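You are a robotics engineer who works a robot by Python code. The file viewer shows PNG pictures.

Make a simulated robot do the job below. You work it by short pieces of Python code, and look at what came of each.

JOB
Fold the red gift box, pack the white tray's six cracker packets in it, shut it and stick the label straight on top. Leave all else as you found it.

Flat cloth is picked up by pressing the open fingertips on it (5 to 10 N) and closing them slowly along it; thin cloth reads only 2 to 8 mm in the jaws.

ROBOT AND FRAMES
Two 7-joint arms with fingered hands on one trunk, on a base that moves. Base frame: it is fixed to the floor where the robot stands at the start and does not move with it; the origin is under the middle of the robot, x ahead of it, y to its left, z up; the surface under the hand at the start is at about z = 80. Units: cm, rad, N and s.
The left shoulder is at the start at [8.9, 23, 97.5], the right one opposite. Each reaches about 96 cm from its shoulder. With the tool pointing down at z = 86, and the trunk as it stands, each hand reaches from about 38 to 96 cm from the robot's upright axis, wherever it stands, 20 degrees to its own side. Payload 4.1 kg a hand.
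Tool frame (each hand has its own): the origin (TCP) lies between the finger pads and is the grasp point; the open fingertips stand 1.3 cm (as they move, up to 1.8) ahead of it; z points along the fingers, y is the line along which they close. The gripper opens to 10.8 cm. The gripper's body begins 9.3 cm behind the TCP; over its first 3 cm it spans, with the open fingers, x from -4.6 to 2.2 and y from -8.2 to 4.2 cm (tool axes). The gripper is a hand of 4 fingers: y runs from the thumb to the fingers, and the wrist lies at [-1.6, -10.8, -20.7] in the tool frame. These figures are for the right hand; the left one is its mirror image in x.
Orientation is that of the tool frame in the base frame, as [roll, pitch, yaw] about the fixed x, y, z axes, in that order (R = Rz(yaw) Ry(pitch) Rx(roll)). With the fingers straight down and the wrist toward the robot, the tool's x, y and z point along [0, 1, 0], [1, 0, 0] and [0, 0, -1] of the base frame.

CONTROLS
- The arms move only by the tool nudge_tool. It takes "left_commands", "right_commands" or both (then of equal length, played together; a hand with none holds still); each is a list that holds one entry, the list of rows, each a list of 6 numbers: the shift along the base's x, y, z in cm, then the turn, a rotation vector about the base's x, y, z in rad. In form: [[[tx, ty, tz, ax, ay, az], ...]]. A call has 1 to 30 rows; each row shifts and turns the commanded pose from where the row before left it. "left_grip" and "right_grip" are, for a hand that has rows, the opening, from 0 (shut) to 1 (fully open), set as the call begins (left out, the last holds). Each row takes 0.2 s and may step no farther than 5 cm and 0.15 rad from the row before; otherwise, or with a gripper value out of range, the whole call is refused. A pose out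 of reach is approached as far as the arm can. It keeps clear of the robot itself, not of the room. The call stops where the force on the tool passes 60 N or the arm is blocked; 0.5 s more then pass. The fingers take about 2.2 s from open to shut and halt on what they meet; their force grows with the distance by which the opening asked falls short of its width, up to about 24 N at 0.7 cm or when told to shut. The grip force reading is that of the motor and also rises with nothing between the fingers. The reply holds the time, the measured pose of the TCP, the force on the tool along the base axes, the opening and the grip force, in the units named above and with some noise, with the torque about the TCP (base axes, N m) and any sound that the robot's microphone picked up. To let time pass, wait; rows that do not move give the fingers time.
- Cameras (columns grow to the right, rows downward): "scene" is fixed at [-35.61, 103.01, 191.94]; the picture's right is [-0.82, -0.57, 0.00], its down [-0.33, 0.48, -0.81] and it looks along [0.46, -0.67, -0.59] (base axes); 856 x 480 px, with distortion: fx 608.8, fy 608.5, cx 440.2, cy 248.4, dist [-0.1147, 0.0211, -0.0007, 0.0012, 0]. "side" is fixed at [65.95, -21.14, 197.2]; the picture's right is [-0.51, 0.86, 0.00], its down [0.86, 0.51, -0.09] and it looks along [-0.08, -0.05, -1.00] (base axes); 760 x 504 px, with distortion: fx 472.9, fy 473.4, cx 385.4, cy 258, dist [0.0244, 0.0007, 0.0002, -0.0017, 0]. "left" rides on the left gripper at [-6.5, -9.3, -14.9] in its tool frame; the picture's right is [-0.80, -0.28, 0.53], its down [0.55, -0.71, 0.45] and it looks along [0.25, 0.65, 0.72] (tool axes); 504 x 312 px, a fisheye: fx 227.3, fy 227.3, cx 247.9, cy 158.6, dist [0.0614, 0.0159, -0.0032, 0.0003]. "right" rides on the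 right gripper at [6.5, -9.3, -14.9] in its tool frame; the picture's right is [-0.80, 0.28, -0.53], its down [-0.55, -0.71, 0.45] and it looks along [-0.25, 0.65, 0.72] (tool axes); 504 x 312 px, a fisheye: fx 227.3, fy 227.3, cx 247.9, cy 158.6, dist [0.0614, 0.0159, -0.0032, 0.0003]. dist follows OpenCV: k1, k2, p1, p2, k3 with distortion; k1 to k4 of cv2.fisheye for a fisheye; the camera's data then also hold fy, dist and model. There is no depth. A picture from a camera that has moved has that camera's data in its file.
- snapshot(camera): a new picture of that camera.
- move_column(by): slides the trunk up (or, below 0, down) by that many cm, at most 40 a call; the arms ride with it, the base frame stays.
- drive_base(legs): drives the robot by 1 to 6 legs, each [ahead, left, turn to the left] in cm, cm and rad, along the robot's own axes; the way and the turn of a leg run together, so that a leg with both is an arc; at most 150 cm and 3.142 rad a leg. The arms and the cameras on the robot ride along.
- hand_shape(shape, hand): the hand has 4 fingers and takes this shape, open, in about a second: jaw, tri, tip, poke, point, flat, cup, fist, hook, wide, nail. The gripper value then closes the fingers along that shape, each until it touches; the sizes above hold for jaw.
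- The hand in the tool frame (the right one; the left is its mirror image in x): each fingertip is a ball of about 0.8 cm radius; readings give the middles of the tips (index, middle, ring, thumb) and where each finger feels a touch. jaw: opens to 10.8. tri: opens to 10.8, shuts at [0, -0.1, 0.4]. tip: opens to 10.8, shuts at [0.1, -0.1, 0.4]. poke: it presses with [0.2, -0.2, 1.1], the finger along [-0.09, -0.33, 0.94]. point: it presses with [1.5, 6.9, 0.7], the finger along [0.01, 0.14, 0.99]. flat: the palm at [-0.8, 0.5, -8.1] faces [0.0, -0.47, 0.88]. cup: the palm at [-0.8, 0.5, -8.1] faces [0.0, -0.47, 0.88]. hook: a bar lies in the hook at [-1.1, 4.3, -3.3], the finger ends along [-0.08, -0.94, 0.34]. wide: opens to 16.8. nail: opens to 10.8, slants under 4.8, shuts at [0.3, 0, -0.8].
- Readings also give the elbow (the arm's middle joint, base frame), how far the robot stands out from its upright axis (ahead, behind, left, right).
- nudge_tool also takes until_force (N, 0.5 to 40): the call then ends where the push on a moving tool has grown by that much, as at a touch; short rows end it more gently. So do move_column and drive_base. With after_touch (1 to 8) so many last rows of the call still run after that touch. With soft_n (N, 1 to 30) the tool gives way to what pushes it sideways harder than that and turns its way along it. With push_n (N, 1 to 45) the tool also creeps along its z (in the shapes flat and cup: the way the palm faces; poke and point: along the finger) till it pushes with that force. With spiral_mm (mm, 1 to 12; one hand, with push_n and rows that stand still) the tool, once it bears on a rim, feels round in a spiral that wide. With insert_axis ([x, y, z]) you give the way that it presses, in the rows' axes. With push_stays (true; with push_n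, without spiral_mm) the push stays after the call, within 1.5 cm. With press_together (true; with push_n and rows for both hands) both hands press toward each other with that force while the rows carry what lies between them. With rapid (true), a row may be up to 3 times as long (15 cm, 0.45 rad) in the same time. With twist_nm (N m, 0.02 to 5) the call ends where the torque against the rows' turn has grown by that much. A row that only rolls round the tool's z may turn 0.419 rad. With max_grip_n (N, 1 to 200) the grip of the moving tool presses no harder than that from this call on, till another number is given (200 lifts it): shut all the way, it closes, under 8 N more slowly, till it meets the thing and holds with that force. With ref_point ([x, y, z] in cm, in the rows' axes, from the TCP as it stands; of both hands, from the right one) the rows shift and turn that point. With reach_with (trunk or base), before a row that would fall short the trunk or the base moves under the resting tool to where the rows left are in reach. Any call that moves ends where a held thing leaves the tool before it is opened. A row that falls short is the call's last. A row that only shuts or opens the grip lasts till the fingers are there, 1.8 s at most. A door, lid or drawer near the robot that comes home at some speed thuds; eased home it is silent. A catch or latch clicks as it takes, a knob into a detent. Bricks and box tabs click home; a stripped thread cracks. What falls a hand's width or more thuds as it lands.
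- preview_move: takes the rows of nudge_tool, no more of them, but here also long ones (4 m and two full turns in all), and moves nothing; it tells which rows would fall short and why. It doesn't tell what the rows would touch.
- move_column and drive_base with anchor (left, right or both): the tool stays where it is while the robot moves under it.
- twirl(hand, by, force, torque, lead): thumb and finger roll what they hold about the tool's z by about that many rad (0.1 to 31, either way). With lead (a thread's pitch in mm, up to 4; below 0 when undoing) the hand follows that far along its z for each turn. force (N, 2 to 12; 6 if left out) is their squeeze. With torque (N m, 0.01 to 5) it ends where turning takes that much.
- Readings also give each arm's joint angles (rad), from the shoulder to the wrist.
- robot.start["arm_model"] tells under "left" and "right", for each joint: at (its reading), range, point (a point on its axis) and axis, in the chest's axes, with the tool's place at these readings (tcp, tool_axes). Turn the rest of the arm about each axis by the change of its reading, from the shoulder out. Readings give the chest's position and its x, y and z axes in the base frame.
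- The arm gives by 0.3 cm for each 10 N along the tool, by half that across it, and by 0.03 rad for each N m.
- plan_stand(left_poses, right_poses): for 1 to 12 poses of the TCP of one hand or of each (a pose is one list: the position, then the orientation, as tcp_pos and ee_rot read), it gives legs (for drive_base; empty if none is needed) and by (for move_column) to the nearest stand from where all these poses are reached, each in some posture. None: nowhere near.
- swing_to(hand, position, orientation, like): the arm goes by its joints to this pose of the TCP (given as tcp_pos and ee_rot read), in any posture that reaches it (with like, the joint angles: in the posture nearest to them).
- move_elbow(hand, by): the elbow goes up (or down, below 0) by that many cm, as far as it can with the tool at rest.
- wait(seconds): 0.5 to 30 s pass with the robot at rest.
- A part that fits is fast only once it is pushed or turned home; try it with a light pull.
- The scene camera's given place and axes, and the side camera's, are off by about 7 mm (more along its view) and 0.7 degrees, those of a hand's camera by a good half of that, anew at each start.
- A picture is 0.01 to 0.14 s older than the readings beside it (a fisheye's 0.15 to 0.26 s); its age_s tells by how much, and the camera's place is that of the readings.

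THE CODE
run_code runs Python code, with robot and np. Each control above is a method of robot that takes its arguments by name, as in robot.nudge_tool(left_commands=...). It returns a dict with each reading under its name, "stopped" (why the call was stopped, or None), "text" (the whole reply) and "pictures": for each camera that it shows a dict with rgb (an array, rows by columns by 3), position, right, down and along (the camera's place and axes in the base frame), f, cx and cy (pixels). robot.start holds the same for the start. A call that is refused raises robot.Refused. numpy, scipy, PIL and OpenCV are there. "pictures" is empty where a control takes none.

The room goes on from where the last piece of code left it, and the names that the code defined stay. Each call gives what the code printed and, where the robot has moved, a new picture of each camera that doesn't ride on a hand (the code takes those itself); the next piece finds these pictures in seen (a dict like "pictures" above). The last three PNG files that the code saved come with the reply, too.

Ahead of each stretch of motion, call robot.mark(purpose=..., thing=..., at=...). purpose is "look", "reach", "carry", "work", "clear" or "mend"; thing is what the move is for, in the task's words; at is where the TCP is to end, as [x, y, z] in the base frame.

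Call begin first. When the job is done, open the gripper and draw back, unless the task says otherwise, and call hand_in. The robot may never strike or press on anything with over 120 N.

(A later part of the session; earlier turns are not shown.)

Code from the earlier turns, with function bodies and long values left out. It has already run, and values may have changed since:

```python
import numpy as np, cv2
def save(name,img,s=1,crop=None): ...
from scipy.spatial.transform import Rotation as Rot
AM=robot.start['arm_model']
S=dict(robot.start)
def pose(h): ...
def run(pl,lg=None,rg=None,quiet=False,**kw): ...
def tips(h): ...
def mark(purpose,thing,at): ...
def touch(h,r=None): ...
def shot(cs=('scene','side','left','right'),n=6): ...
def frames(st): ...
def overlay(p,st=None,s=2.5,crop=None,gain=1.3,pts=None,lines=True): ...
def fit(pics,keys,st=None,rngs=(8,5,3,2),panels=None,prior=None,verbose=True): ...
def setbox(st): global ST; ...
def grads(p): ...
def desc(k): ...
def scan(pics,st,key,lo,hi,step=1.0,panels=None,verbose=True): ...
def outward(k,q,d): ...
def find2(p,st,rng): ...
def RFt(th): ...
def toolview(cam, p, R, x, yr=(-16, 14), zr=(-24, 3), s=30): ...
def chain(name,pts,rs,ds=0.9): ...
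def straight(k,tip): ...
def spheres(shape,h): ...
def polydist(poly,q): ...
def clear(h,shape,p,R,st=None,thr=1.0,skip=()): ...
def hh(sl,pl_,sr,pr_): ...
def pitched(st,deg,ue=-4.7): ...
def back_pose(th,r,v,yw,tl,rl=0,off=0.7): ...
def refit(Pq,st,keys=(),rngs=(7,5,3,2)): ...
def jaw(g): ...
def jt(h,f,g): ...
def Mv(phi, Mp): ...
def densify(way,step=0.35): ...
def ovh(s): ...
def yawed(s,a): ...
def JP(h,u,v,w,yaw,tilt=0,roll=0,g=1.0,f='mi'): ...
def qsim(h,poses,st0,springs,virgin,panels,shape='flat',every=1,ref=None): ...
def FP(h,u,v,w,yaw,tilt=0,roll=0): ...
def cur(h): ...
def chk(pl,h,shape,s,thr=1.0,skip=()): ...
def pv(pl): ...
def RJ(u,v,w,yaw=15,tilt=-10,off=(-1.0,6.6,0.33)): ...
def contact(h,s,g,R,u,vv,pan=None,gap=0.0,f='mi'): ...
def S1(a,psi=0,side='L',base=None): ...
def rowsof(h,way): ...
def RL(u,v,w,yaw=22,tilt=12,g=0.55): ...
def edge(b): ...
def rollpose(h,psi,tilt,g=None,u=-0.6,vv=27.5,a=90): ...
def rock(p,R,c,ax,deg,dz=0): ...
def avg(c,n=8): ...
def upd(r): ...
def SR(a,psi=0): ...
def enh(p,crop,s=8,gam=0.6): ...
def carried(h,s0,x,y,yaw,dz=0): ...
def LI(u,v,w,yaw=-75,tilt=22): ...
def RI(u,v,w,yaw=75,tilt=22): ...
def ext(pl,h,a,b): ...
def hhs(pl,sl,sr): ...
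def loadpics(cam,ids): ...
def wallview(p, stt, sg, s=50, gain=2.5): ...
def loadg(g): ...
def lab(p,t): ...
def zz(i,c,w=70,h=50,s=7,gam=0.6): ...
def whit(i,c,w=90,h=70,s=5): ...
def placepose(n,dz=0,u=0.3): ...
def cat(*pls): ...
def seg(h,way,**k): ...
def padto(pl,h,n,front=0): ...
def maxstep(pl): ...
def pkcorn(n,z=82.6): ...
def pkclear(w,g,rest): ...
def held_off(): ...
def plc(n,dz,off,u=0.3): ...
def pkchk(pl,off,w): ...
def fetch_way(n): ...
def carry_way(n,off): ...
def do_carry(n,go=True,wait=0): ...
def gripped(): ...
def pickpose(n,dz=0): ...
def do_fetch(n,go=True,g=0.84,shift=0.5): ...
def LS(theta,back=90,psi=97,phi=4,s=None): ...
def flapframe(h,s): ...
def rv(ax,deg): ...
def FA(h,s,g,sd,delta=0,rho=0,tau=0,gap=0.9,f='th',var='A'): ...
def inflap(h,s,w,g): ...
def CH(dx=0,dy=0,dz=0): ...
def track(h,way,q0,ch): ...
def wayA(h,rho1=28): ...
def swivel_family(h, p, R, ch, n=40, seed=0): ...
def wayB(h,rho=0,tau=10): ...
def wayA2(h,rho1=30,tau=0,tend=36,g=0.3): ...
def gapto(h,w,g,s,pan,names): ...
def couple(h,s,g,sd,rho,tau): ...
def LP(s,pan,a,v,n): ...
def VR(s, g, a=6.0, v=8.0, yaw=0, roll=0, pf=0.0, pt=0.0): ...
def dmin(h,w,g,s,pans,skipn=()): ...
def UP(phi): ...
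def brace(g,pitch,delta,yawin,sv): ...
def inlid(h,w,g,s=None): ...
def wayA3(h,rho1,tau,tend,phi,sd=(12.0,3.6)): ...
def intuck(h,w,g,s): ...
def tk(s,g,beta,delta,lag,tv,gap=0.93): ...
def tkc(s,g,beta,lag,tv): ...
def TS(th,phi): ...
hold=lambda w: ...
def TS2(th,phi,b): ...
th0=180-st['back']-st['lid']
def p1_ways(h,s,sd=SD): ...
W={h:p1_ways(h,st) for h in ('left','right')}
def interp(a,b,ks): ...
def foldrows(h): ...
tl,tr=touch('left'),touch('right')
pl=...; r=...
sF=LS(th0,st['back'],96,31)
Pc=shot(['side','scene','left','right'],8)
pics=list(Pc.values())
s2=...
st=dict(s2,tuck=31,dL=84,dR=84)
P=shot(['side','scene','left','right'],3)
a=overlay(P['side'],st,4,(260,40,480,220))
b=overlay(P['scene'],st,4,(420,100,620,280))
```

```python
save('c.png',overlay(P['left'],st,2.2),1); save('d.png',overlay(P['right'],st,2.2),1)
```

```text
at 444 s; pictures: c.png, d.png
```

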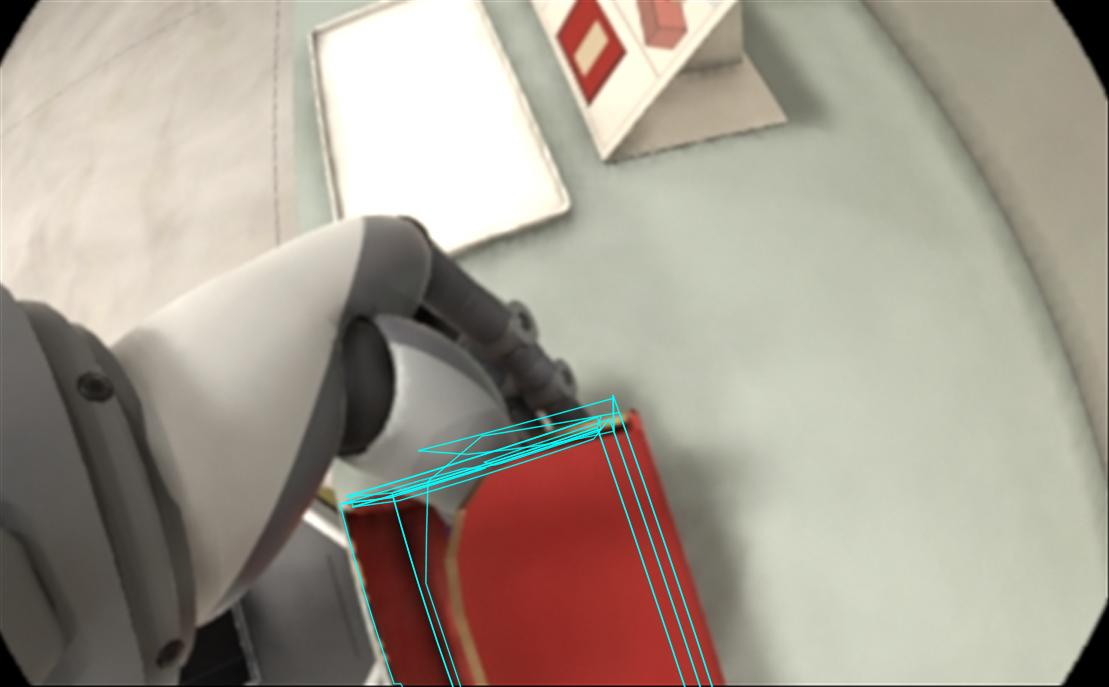

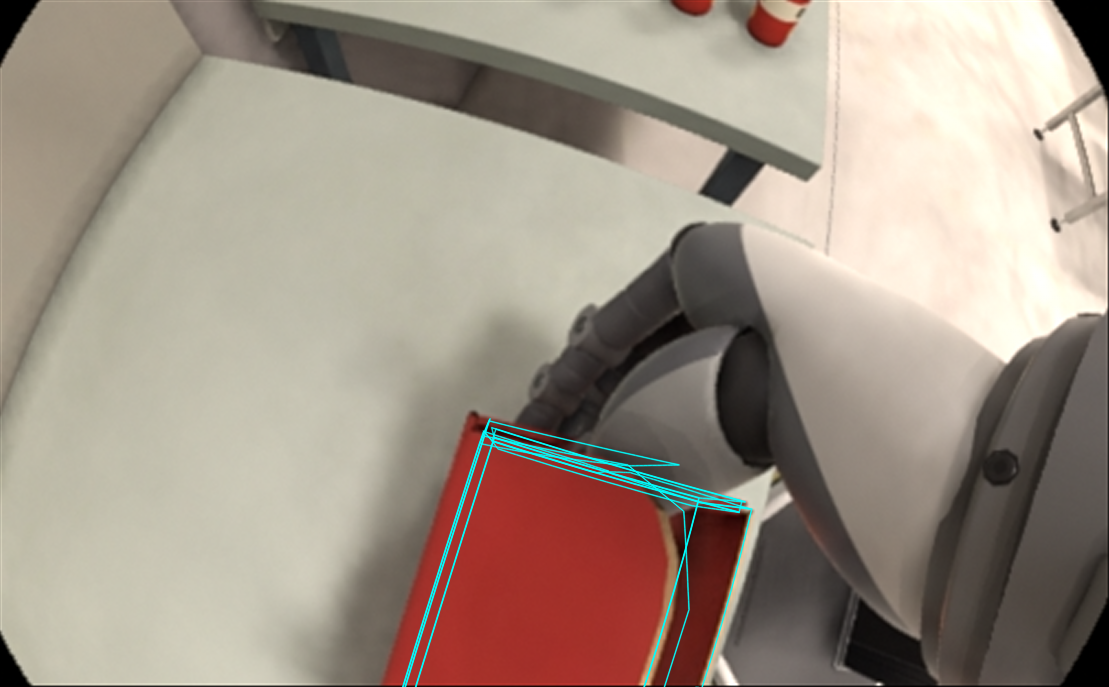

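```python
for h in ('left','right'):
    o,es,a,n=flapframe(h,st); M=np.c_[es,a,n]
    print(h,'tips in flap',np.round((tips(h)-o)@M,2).tolist())
    print('  touch box',touch(h))
    p,R=pose(h); print('  pose',p,np.round(R.T@M,2).tolist())
    print('  cmd-meas',np.round(cur(h)[0]-p,2),np.round(np.degrees(Rot.from_matrix(cur(h)[1]@R.T).as_rotvec()),1))
    print('  F',S[h+'_ft_force'],S[h+'_wrist_torque'],S[h+'_opening'])
print(S['text'])
```

```text
left tips in flap [[11.2, 1.34, -0.43], [10.41, 3.21, -0.52], [9.98, 5.14, -0.4], [11.55, 1.95, 0.98]]
  touch box [[6.82, 12.11, 19.05], [4.88, 12.38, 17.48], [3.08, 12.6, 17.41], [6.04, 11.86, 19.34]]
  pose [ 38.67 -28.78  99.25] [[-0.25, 0.92, 0.29], [-0.43, 0.16, -0.89], [-0.87, -0.35, 0.36]]
  cmd-meas [ 0.08  0.06 -0.03] [-0.6  0.2  0.1]
  F [0.2, 1.1, 0.3] [0.42, 0.03, -0.07] 0.63
right tips in flap [[10.96, 1.82, -0.58], [10.38, 3.65, -0.7], [9.96, 5.45, -0.58], [11.55, 2.24, 0.81]]
  touch box [[6.28, -12.44, 18.8], [4.56, -12.5, 17.37], [2.74, -12.74, 17.54], [5.73, -12.03, 19.3]]
  pose [ 38.25 -52.74  99.23] [[0.25, -0.92, -0.31], [-0.43, 0.18, -0.89], [-0.87, -0.35, 0.35]]
  cmd-meas [ 0.25 -0.14 -0.01] [ 0.9 -0.2 -0. ]
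  F [0.6, -1.4, -0.4] [-0.43, 0.03, -0.01] 0.83
time: 443.7
left_tcp_pos: [38.67, -28.78, 99.25]
left_ee_rot: [-2.665, 0.316, -2.937]
left_ft_force: [0.2, 1.1, 0.3]
left_mean force: [0.21, 1.18, 0.09]
left_wrist_torque: [0.42, 0.03, -0.07]
left_opening: 0.63
left_finger_force: 24.0
left_shape: jaw
left_fingertips: [[-1.01, 0.71, 0.3], [0.89, 1.44, 0.3], [2.81, 1.84, 0.04], [-0.12, -0.59, 0.29]]
left_touch: [[-0.92, 0.19, 0.48], [1.31, 1.2, 0.99], [2.97, 1.51, 0.31], [-0.24, -0.13, 0.05]]
left_joint angles: [0.756, 0.41, -0.848, 1.52, 0.473, -1.719, 2.716]
left_elbow: [4.04, -8.59, 117.23]
right_tcp_pos: [38.25, -52.74, 99.23]
right_ee_rot: [-2.671, -0.311, -0.224]
right_ft_force: [0.6, -1.4, -0.4]
right_mean force: [-0.02, -0.83, -0.19]
right_wrist_torque: [-0.43, 0.03, -0.01]
right_opening: 0.83
right_finger_force: 24.6
right_shape: jaw
right_fingertips: [[0.89, 0.93, 0.43], [-0.9, 1.61, 0.26], [-2.7, 2.01, 0.04], [0.22, -0.48, 0.26]]
right_touch: [[0.74, 0.52, 0.51], [-1.28, 1.29, 1.07], [-2.87, 1.55, 0.17], [0.3, -0.03, 0.04]]
right_joint angles: [0.668, 0.161, -0.588, 1.421, 0.159, -1.801, 2.498]
right_elbow: [1.21, -67.05, 112.87]
left joints allow a turn about the tool's z of: [6.283, -1.396]
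right joints allow a turn about the tool's z of: [1.396, -6.283]
trunk travel left (down, up): [-91.8, 2.2]
robot x, y, heading: [-32.68, -42.1, -0.009]
stands out: [73.4, 28.9, 41.5, 33.0]
chest position: [-31.92, -41.85, 141.16]
chest axes: [[1.0, -0.0054, -0.0047], [0.0054, 1.0, -0.0003], [0.0047, 0.0002, 1.0]]
at 444 s; pictures: none, as the robot has not moved
```

```python
st=dict(st,x=33.0,y=-40.78); setbox(st)
def carry(h,s0,s1,w0,dz=0):
    k='dL' if h=='left' else 'dR'
    R0_,t0=frames(s0)[k]; R1,t1=frames(s1)[k]; Rr=R1@R0_.T
    return (t1+Rr@(w0[0]-t0)+[0,0,dz],Rr@w0[1])
th0=180-st['back']-st['lid']; print(th0)
W0={h:cur(h) for h in ('left','right')}
def stage(th):
    k=min(1,(th0-th)/(th0-71)); kb=min(1,(th0-th)/(th0-55))
    return LS(th,back=st['back']+(89-st['back'])*kb,psi=84+11*k,phi=31,s=st)
ths=np.r_[np.linspace(th0,68,7)[1:],np.linspace(68,42,9)[1:]]
WAY={h:[carry(h,st,stage(t),W0[h],dz=-0.1*min(1,(th0-t)/20)) for t in ths] for h in W0}
pl={**rowsof('left',WAY['left']),**rowsof('right',WAY['right'])}
print(maxstep(pl)); pv(pl)
for h in W0:
    for t,w,o in zip(ths,WAY[h],track(h,WAY[h],S[h+'_joint angles'],CH())):
        print(h,round(t),w[0].round(1),o[0],o[1],o[2],dmin(h,w,0.05,stage(t),['sL','sR','oL','oR','front','tuck','lid']))
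print(hhs(pl,jaw(0.05),jaw(0.05)))
```

```text
86.3295840883783
{'left': (0.7, 0.066, 14), 'right': (0.7, 0.066, 14)}
14 rows: every row is in reach
left fingertips at the last pose, as now bent (base frame): [[32.1, -28.4, 94.3], [31.5, -28.4, 92.3], [30.5, -28.6, 90.6], [31.4, -29.8, 94.1]]
right fingertips at the last pose, as now bent (base frame): [[32.0, -53.3, 93.9], [31.3, -53.3, 92.1], [30.3, -53.0, 90.5], [31.3, -51.9, 94.1]]
left 83 [ 38.1 -28.8  99. ] [ 0.56 -0.03 -0.29  1.41 -0.18 -1.73  2.25] 0.0 0.28 (0.49, 'th0', 'tuck')
left 80 [ 37.5 -28.9  98.8] [ 0.51 -0.04 -0.3   1.45 -0.23 -1.7   2.29] 0.0 0.31 (0.44, 'th0', 'tuck')
left 77 [ 36.9 -29.   98.5] [ 0.47 -0.05 -0.31  1.49 -0.28 -1.66  2.34] 0.0 0.35 (0.4, 'th0', 'tuck')
left 74 [ 36.3 -29.1  98.3] [ 0.43 -0.06 -0.33  1.51 -0.33 -1.62  2.39] 0.0 0.34 (0.35, 'th0', 'tuck')
left 71 [ 35.8 -29.2  98. ] [ 0.38 -0.07 -0.34  1.53 -0.37 -1.57  2.45] 0.0 0.33 (0.28, 'th0', 'tuck')
left 68 [ 35.2 -29.2  97.6] [ 0.34 -0.07 -0.37  1.56 -0.41 -1.51  2.47] 0.0 0.33 (0.29, 'th0', 'tuck')
left 65 [ 34.6 -29.2  97.2] [ 0.29 -0.06 -0.38  1.58 -0.45 -1.44  2.5 ] 0.0 0.34 (0.3, 'th0', 'tuck')
left 62 [ 34.1 -29.2  96.8] [ 0.25 -0.06 -0.4   1.59 -0.5  -1.37  2.53] 0.0 0.34 (0.3, 'th0', 'tuck')
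left 58 [ 33.6 -29.2  96.4] [ 0.2  -0.07 -0.41  1.59 -0.55 -1.29  2.57] 0.0 0.34 (0.3, 'th0', 'tuck')
left 55 [ 33.1 -29.2  95.9] [ 0.16 -0.07 -0.42  1.59 -0.61 -1.21  2.61] 0.0 0.33 (0.31, 'th0', 'tuck')
left 52 [ 32.6 -29.2  95.4] [ 0.12 -0.08 -0.41  1.57 -0.67 -1.12  2.65] 0.0 0.32 (0.31, 'th0', 'tuck')
left 48 [ 32.2 -29.2  94.9] [ 0.08 -0.09 -0.41  1.55 -0.75 -1.02  2.7 ] 0.01 0.3 (0.31, 'th0', 'tuck')
left 45 [ 31.8 -29.2  94.3] [ 0.04 -0.11 -0.39  1.52 -0.83 -0.92  2.76] 0.01 0.24 (0.31, 'th0', 'tuck')
left 42 [ 31.5 -29.2  93.8] [ 0.01 -0.12 -0.36  1.48 -0.93 -0.82  2.84] 0.01 0.16 (0.32, 'th0', 'tuck')
right 83 [ 37.9 -52.8  99. ] [ 0.58 -0.05 -0.33  1.39 -0.18 -1.74  2.31] 0.0 0.27 (0.64, 'th0', 'tuck')
right 80 [ 37.3 -52.7  98.8] [ 0.53 -0.06 -0.34  1.43 -0.23 -1.7   2.35] 0.0 0.3 (0.58, 'th0', 'tuck')
right 77 [ 36.7 -52.6  98.5] [ 0.49 -0.07 -0.36  1.46 -0.28 -1.66  2.4 ] 0.0 0.33 (0.54, 'th0', 'tuck')
right 74 [ 36.1 -52.5  98.2] [ 0.44 -0.08 -0.37  1.48 -0.33 -1.62  2.45] 0.0 0.32 (0.47, 'th0', 'tuck')
right 71 [ 35.5 -52.4  97.9] [ 0.4  -0.09 -0.38  1.5  -0.38 -1.58  2.51] 0.0 0.31 (0.4, 'th0', 'tuck')
right 68 [ 35.  -52.4  97.6] [ 0.35 -0.09 -0.41  1.53 -0.42 -1.52  2.53] 0.0 0.31 (0.42, 'th0', 'tuck')
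right 65 [ 34.4 -52.4  97.2] [ 0.31 -0.09 -0.42  1.54 -0.47 -1.45  2.56] 0.0 0.31 (0.43, 'th0', 'tuck')
right 62 [ 33.9 -52.4  96.7] [ 0.26 -0.09 -0.44  1.55 -0.52 -1.38  2.59] 0.0 0.31 (0.43, 'th0', 'tuck')
right 58 [ 33.3 -52.4  96.3] [ 0.22 -0.09 -0.45  1.56 -0.57 -1.3   2.63] 0.0 0.31 (0.43, 'th0', 'tuck')
right 55 [ 32.8 -52.4  95.8] [ 0.17 -0.09 -0.46  1.55 -0.64 -1.22  2.67] 0.0 0.31 (0.43, 'th0', 'tuck')
right 52 [ 32.4 -52.4  95.3] [ 0.13 -0.1  -0.46  1.53 -0.7  -1.13  2.71] 0.0 0.29 (0.44, 'th0', 'tuck')
right 48 [ 32.  -52.4  94.8] [ 0.09 -0.11 -0.45  1.51 -0.78 -1.04  2.77] 0.01 0.24 (0.44, 'th0', 'tuck')
right 45 [ 31.6 -52.4  94.2] [ 0.06 -0.12 -0.43  1.48 -0.87 -0.95  2.83] 0.01 0.17 (0.44, 'th0', 'tuck')
right 42 [ 31.3 -52.4  93.7] [ 0.03 -0.14 -0.41  1.44 -0.97 -0.85  2.91] 0.01 0.09 (0.44, 'th0', 'tuck')
[10.3, 9.5, 8.8, 8.1, 7.4, 6.7, 6.7, 6.7, 6.7, 6.7, 6.7, 6.7, 6.7, 6.7, 6.7]
at 444 s; pictures: scene, side
```

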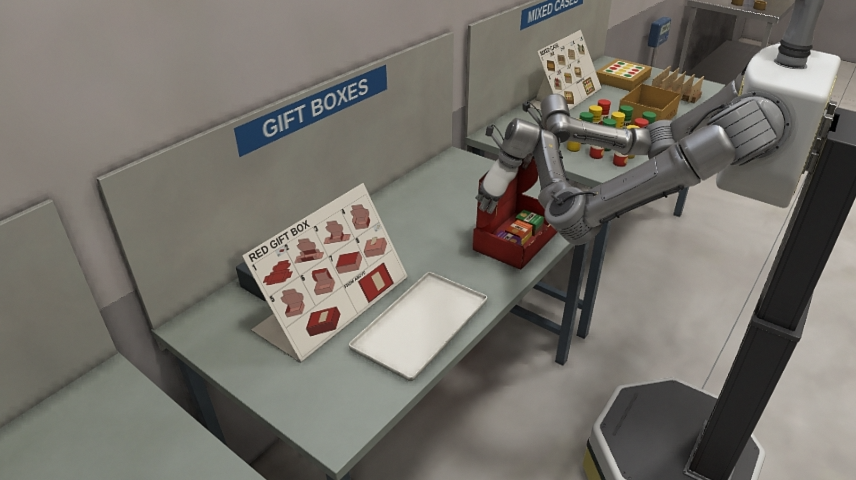

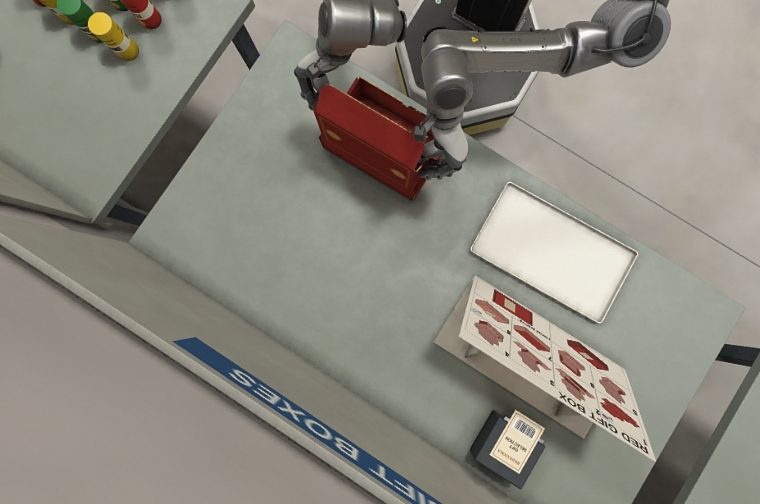

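```python
mark('work','red gift box lid with its dust flaps',WAY['right'][5][0])
pl={**rowsof('left',WAY['left'][:6]),**rowsof('right',WAY['right'][:6])}
r=run(pl)
for h in W0: print(h,S[h+'_wrist_torque'],touch(h))
P=shot(['side','scene','left','right'],3); s=stage(68)
save('a.png',np.hstack([overlay(P['side'],s,4,(260,40,480,220)),overlay(P['scene'],s,4,(420,100,620,280))]),1)
save('c.png',np.vstack([overlay(P['left'],s,2.2),overlay(P['right'],s,2.2)]),1)
```

```text
t 445.4 stopped: None
  left [35.06, -29.23, 97.88] [-2.51, 0.606, -2.674] F [0.1, 1.4, 3.6] op 0.71 24.3 q [0.501, 0.319, -0.819, 1.649, -0.017, -1.628, 2.939]
  right [34.75, -52.25, 97.72] [-2.503, -0.598, -0.492] F [-0.9, -2.2, 3.4] op 0.83 23.9 q [0.45, 0.148, -0.693, 1.58, -0.173, -1.63, 2.819]
  | left_touch: [[-0.5, 0.25, 0.53], [1.27, 1.1, 1.0], [2.86, 1.46, 0.11], [-0.27, -0.22, -0.02]] | right_touch: [[0.72, 0.39, 0.54], [-1.32, 1.18, 1.12], [-2.89, 1.41, 0.29], [0.25, -0.04, -0.13]] | left joints allow a turn about the tool's z of: [4.887, -0.873] | right joints allow a turn about the tool's z of: [0.873, -4.887]
left [0.56, -0.11, 0.11] [[2.74, 11.79, 17.69], [1.7, 11.72, 15.96], [-0.09, 11.73, 15.47], [2.23, 11.47, 18.15]]
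right [-0.53, 0.13, -0.14] [[2.64, -11.91, 17.57], [1.48, -11.62, 15.65], [-0.24, -11.47, 15.21], [1.88, -11.57, 17.97]]
at 445 s; pictures: scene, side, a.png, c.png
```

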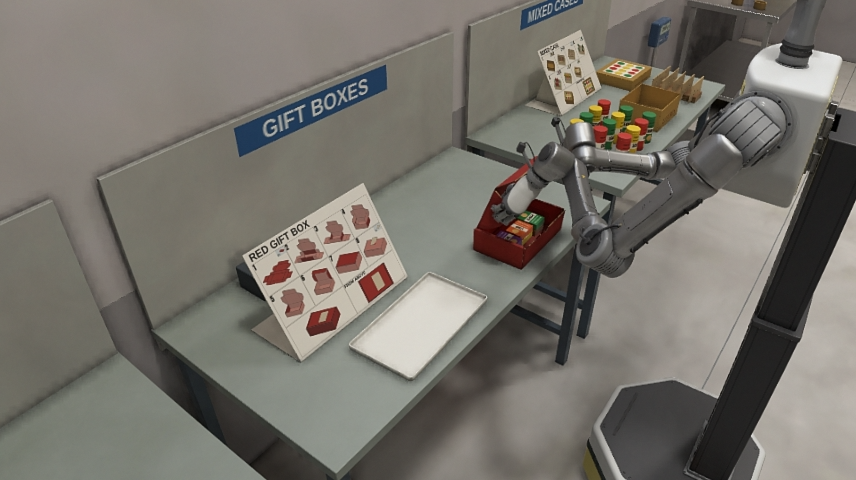

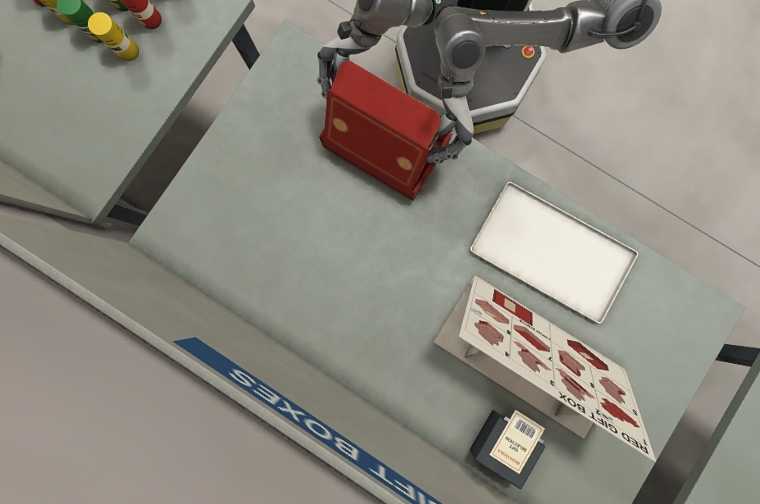

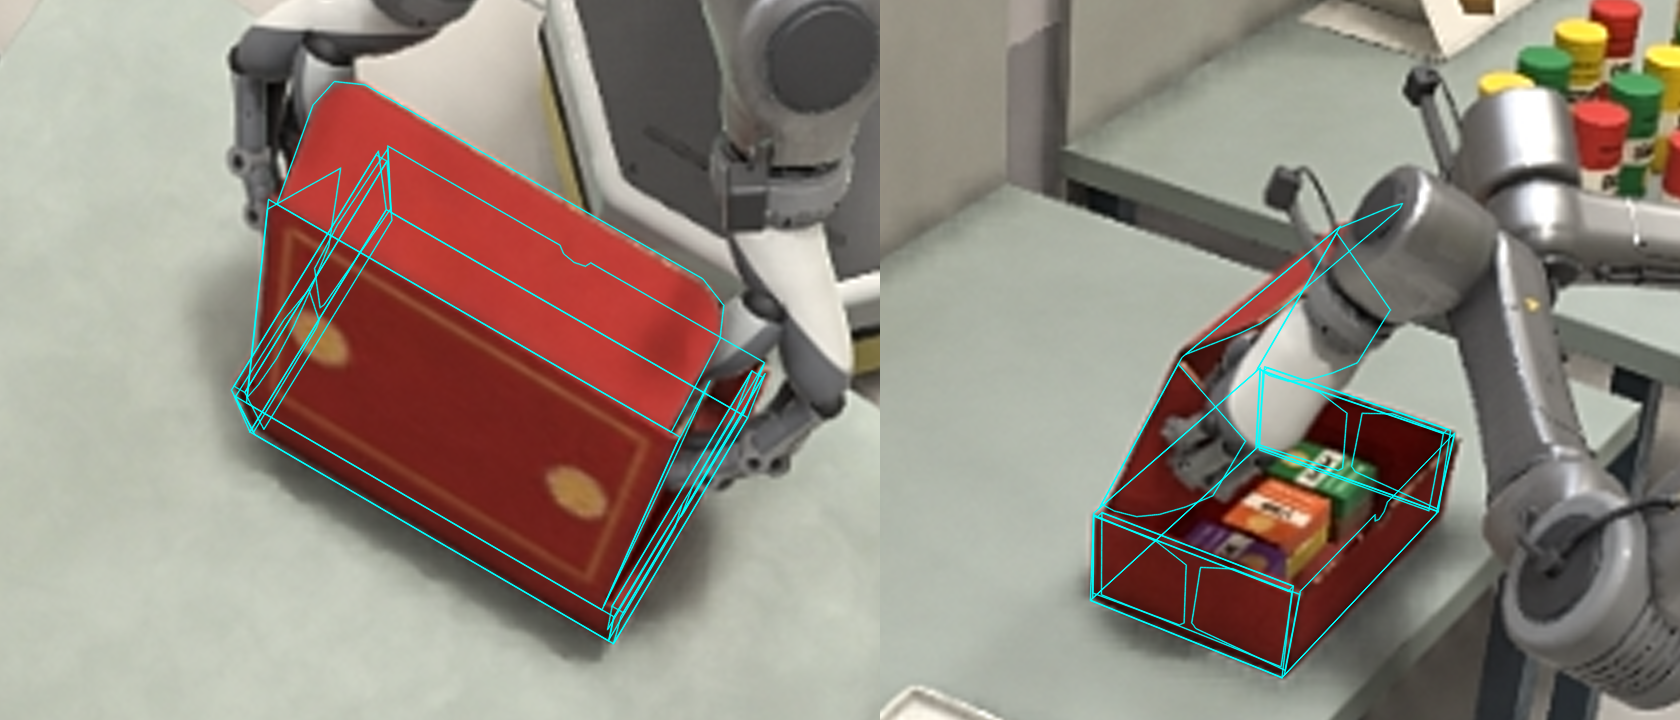

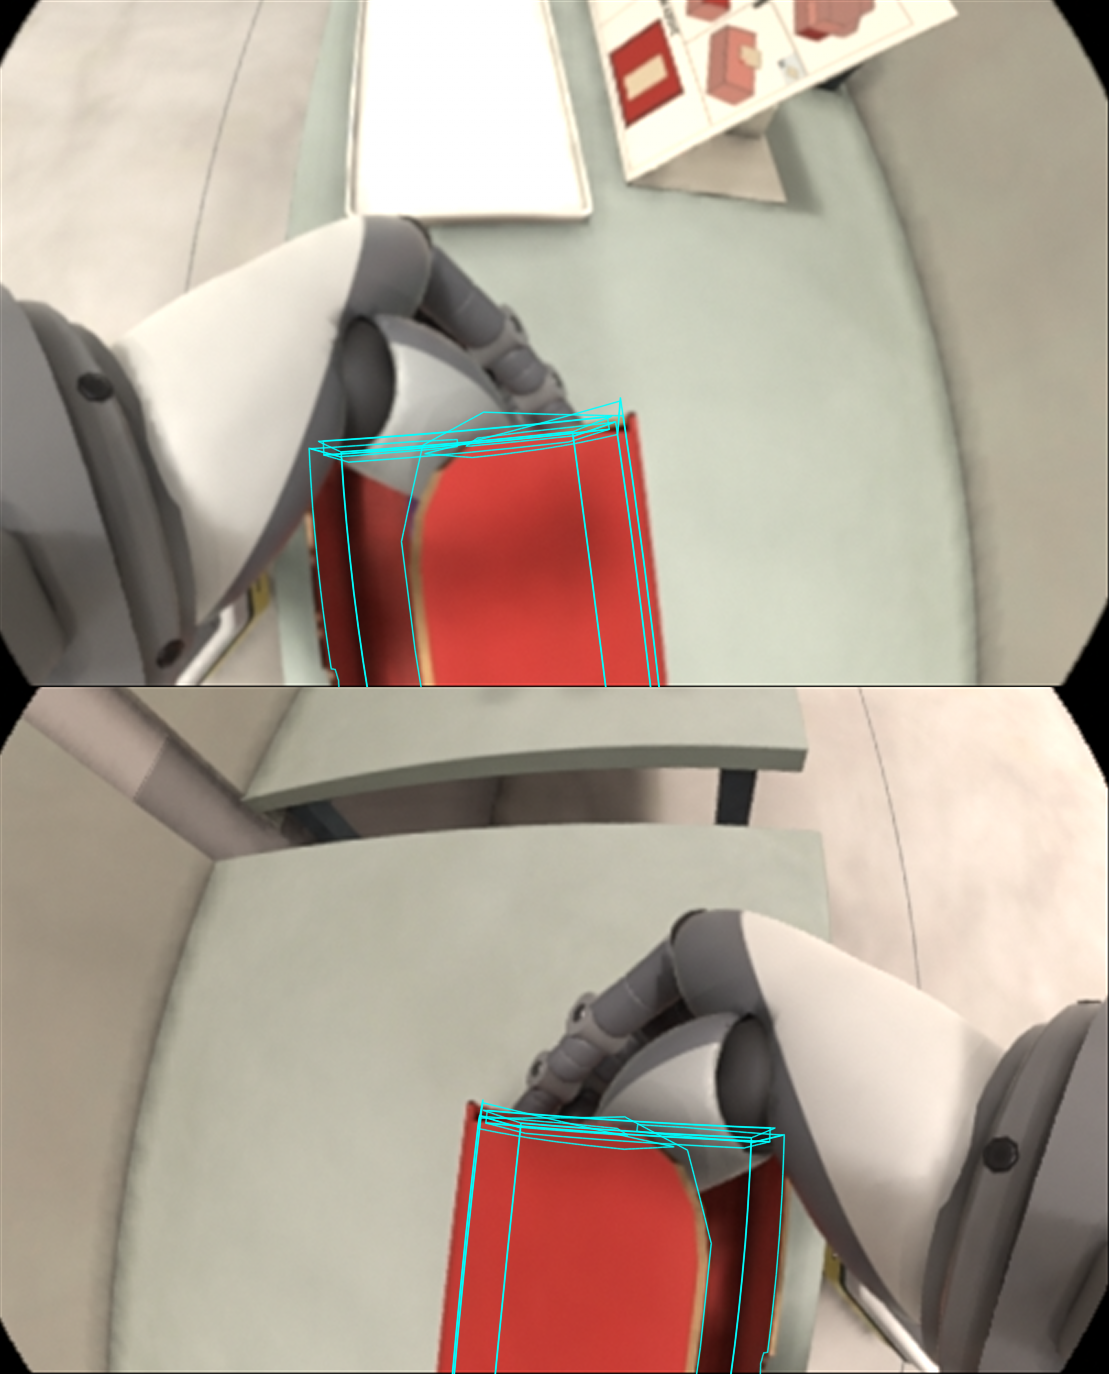

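```python
pl={**rowsof('left',WAY['left'][6:]),**rowsof('right',WAY['right'][6:])}
print(maxstep(pl)); ok=pv(pl)
print(AM['left']['range'])
save('a.png',overlay(P['scene'],s,8,(450,160,590,280),gain=2.0,lines=False),1)
```

```text
{'left': (0.7, 0.057, 8), 'right': (0.7, 0.057, 8)}
8 rows: every row is in reach
left fingertips at the last pose, as now bent (base frame): [[32.0, -28.5, 93.9], [31.5, -28.4, 92.3], [30.5, -28.6, 90.6], [31.4, -29.8, 94.2]]
right fingertips at the last pose, as now bent (base frame): [[32.0, -53.3, 93.9], [31.3, -53.3, 92.1], [30.3, -52.9, 90.6], [31.3, -51.9, 94.1]]
[[-1.15192, 2.96706], [-0.40143, 2.56563], [-2.56563, 2.56563], [0.03491, 2.51327], [-2.86234, 2.86234], [-2.00713, 2.00713], [-3.00197, 3.00197]]
at 445 s; pictures: scene, side, a.png
```

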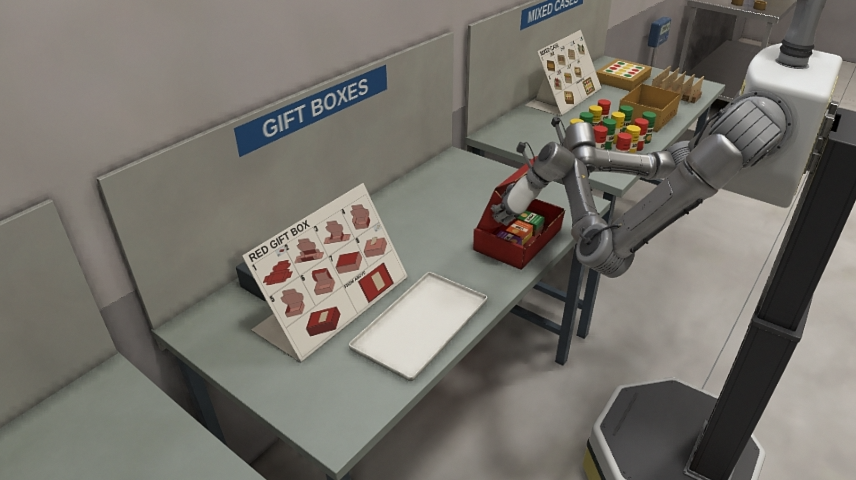

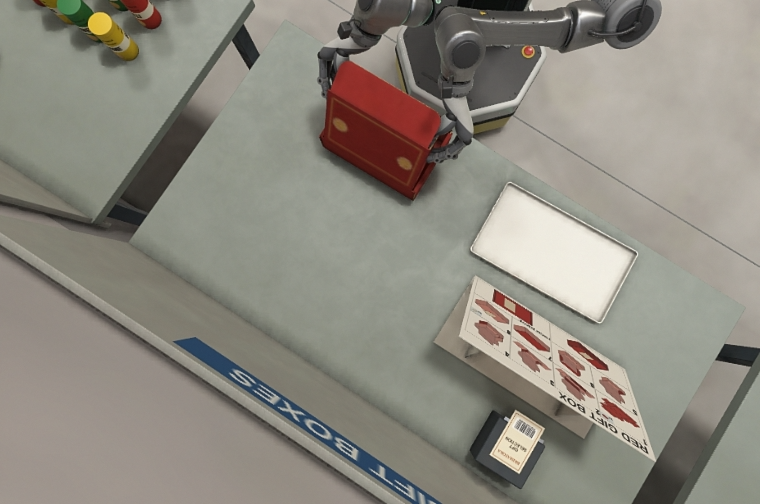

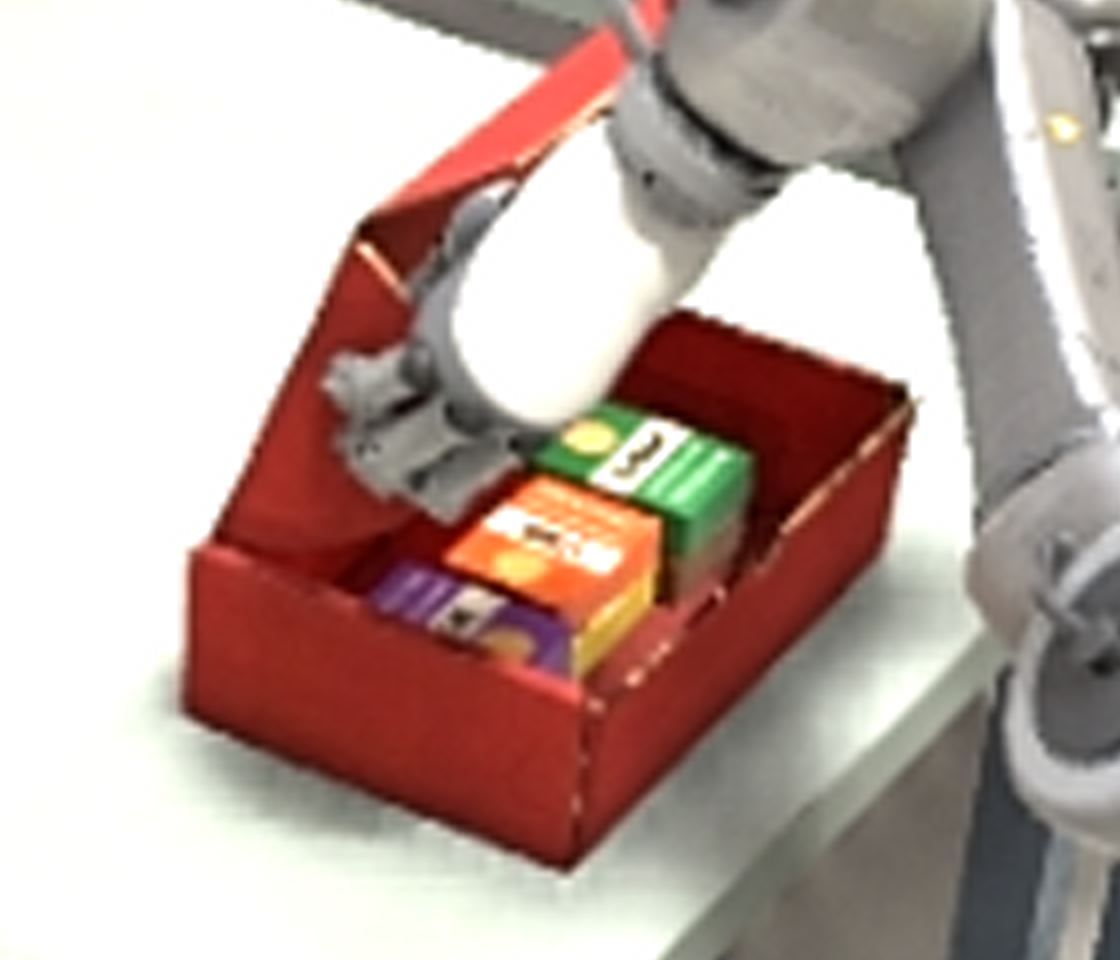

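```python
mark('work','red gift box lid with its dust flaps',WAY['right'][-1][0])
r=run(pl,until_force=14)
for h in W0: print(h,S[h+'_wrist_torque'],touch(h))
P=shot(['side','scene','left','right'],3); s=stage(42)
save('a.png',np.hstack([overlay(P['side'],s,4,(260,40,480,220)),overlay(P['scene'],s,4,(420,100,620,280))]),1)
save('c.png',np.vstack([overlay(P['left'],s,2.2),overlay(P['right'],s,2.2)]),1)
```

```text
t 448.1 stopped: None
  left [31.16, -29.28, 93.79] [-2.144, 0.99, -2.414] F [0.1, 0.7, 3.0] op 0.67 24.3 q [0.075, 0.047, -0.557, 1.491, -0.86, -0.974, 3.016]
  right [31.01, -52.36, 93.77] [-2.134, -0.975, -0.758] F [0.9, 0.0, 0.6] op 0.82 23.8 q [0.079, -0.03, -0.543, 1.449, -0.909, -0.977, 3.018]
  | left_touch: [[-0.72, 0.2, 0.52], [1.38, 1.17, 1.02], [2.89, 1.4, 0.19], [-0.31, -0.22, 0.02]] | right_touch: [[0.71, 0.44, 0.48], [-1.27, 1.24, 0.91], [-2.95, 1.5, 0.12], [0.25, 0.04, 0.05]] | left joints allow a turn about the tool's z of: [0.349, -1.047] | right joints allow a turn about the tool's z of: [0.524, -0.349]
left [0.44, -0.04, 0.35] [[-1.08, 11.76, 14.15], [-1.33, 11.68, 11.79], [-2.66, 11.6, 10.67], [-1.76, 11.41, 14.14]]
right [-0.4, -0.03, -0.27] [[-1.17, -12.09, 14.01], [-1.48, -11.89, 11.86], [-2.84, -11.72, 10.58], [-1.8, -11.7, 13.94]]
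at 448 s; pictures: scene, side, a.png, c.png
```

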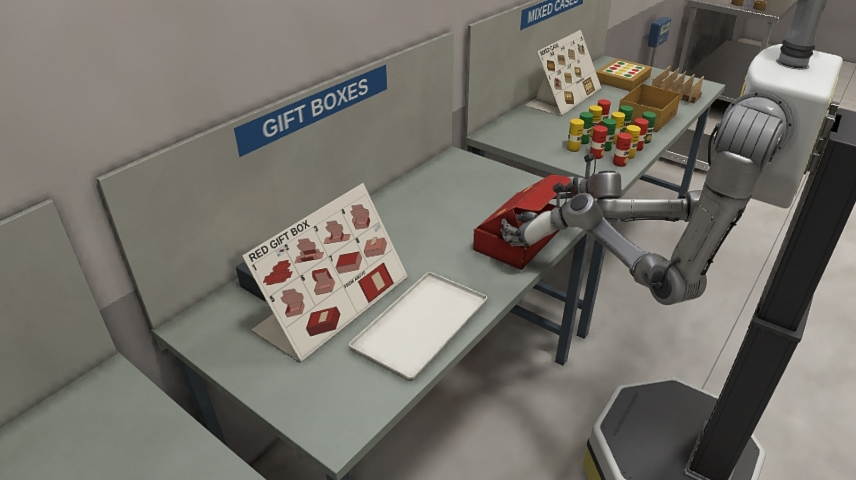

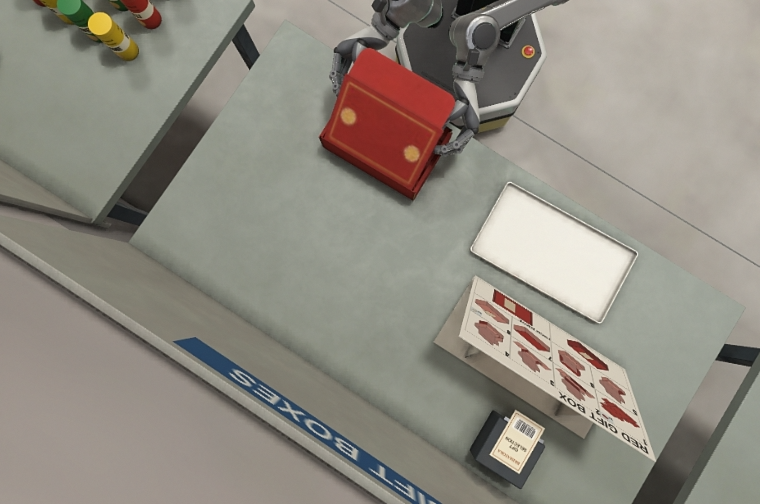

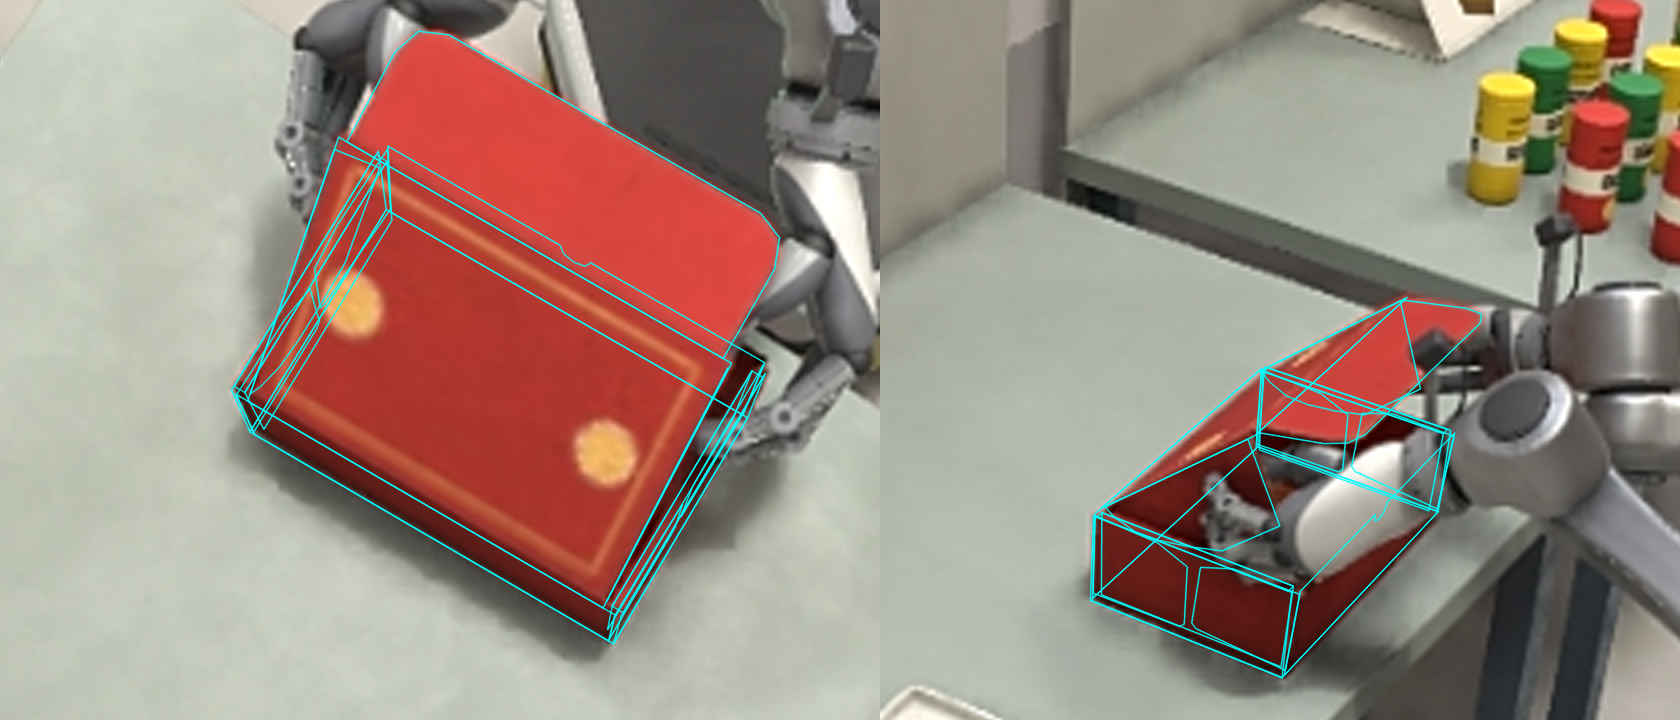

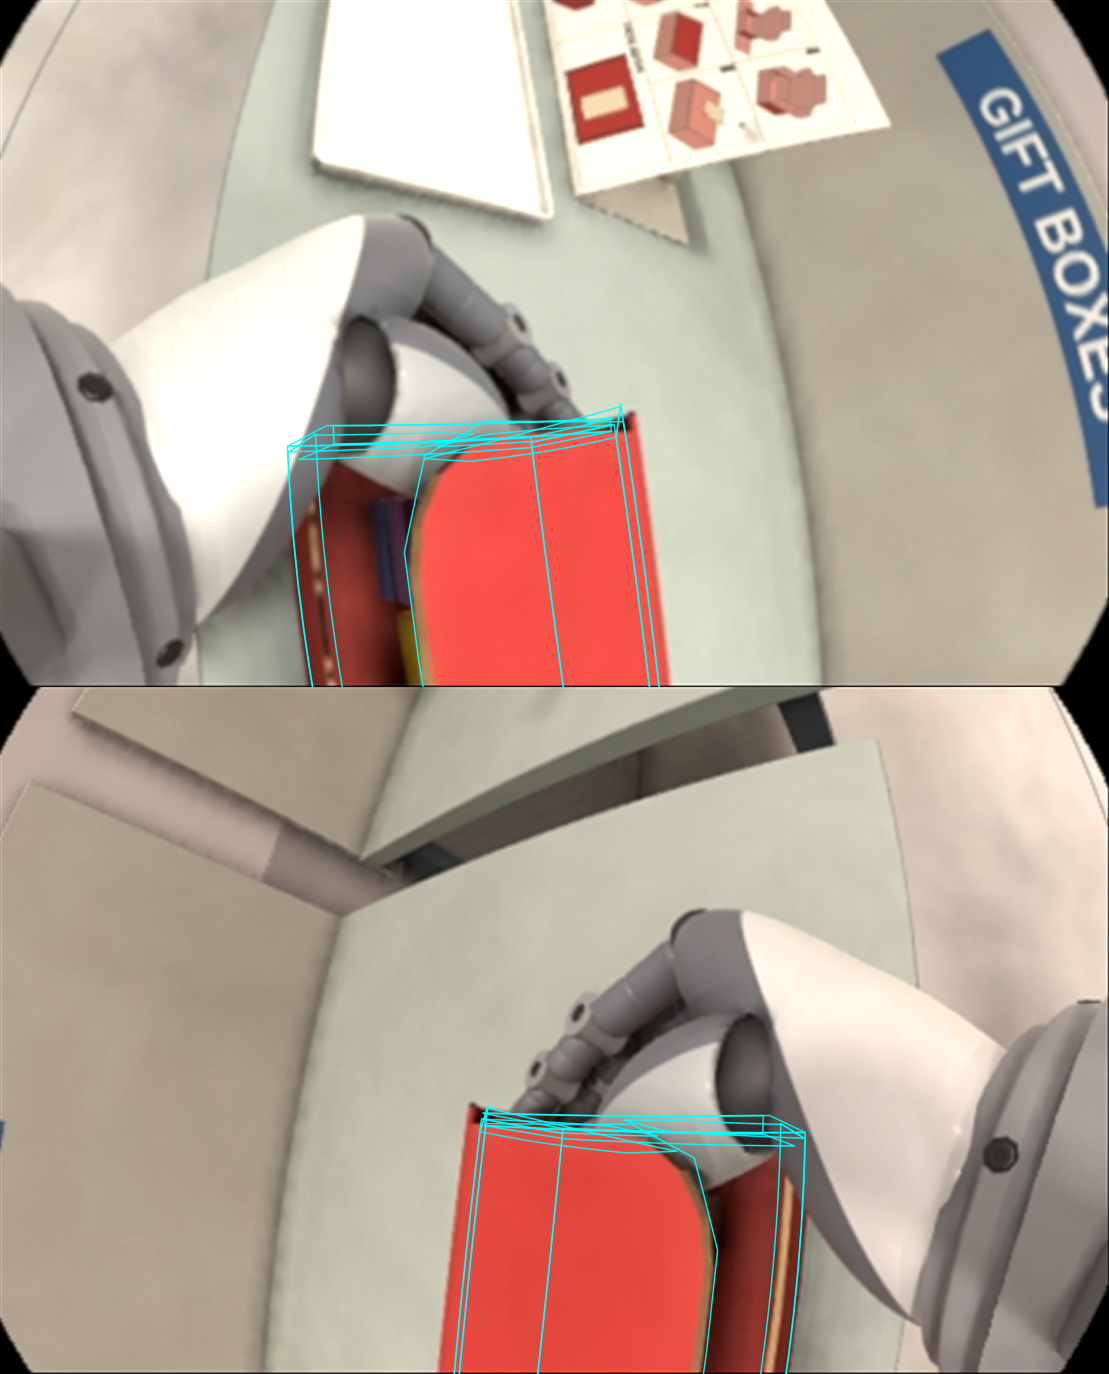

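```python
s=stage(42)
s4=fit([P['side'],P['scene']],['x','y','yaw','back','lid','tuck'],s,panels=['back','lid','tuck','oL','sL','front'])
s5=fit([P['left'],P['right']],['x','y','lid','tuck'],s4,panels=['lid','tuck','front'],rngs=(10,6,4,3))
for q in (s4,s5): print(180-q['back']-q['lid'], LP(q,'tuck',0,0,0).round(2), LP(q,'tuck',7.35,0,0).round(2))
for h in ('left','right'):
    o,es,a,n=flapframe(h,s4); M=np.c_[es,a,n]
    print(h,'tips in flap',np.round((tips(h)-o)@M,2).tolist())
```

```text
[85, 127] {'x': np.float64(32.77), 'y': np.float64(-40.54), 'yaw': np.float64(-0.71), 'back': np.float64(90.04), 'lid': np.float64(41.97), 'tuck': np.float64(24.57)} res 0.4
[16, 22] {'x': np.float64(34.69), 'y': np.float64(-42.18), 'lid': np.float64(47.07), 'tuck': np.float64(24.57)} res 0.7
47.98674534018454 [ 30.06 -40.51 100.22] [ 23.31 -40.42 103.14]
42.88931755179953 [ 30.93 -42.13  99.18] [ 23.96 -42.04 101.49]
left tips in flap [[10.89, 2.82, -0.04], [10.03, 4.42, -0.34], [9.29, 6.34, -0.25], [11.3, 3.33, 1.18]]
right tips in flap [[10.73, 2.65, -0.88], [9.77, 4.4, -1.1], [9.29, 6.28, -0.94], [11.1, 3.13, 0.4]]
at 448 s; pictures: none, as the robot has not moved
```

```python
s=stage(42)
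for h in ('left','right'):
    o,es,a,n=flapframe(h,s); M=np.c_[es,a,n]
    print(h,'tips in flap',np.round((tips(h)-o)@M,2).tolist())
s6=scan([P['side'],P['scene']],s,'lid',42,56,0.5); s6=scan([P['side'],P['scene']],s6,'tuck',20,45,1)
for k,lo,hi,stp in (('x',32,34,0.1),('y',-41.6,-40,0.1),('yaw',-3,3,0.25)): s6=scan([P['side'],P['scene']],s6,k,lo,hi,stp,panels=['lid','tuck','back','oL'])
save('a.png',np.hstack([overlay(P['side'],s,6,(305,40,465,210),gain=1.5),overlay(P['side'],s,6,(305,40,465,210),gain=1.5,lines=False)]),1)
save('b.png',np.vstack([overlay(P['scene'],s,8,(460,160,600,275),gain=1.8)]),1)
```

```text
left tips in flap [[11.32, 1.83, -0.2], [10.63, 3.5, -0.51], [10.1, 5.49, -0.44], [11.78, 2.3, 1.02]]
right tips in flap [[11.33, 1.87, -0.57], [10.56, 3.71, -0.78], [10.27, 5.63, -0.62], [11.72, 2.31, 0.73]]
lid best 49.0 per cam {'side': np.float64(43.0), 'scene': np.float64(48.5)}
tuck best 32.0 per cam {'side': np.float64(32.0), 'scene': np.float64(33.0)}
x best 32.7 per cam {'side': np.float64(32.7), 'scene': np.float64(32.9)}
y best -40.9 per cam {'side': np.float64(-40.9), 'scene': np.float64(-40.9)}
yaw best -0.75 per cam {'side': np.float64(-0.75), 'scene': np.float64(-0.75)}
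at 448 s; pictures: a.png, b.png
```

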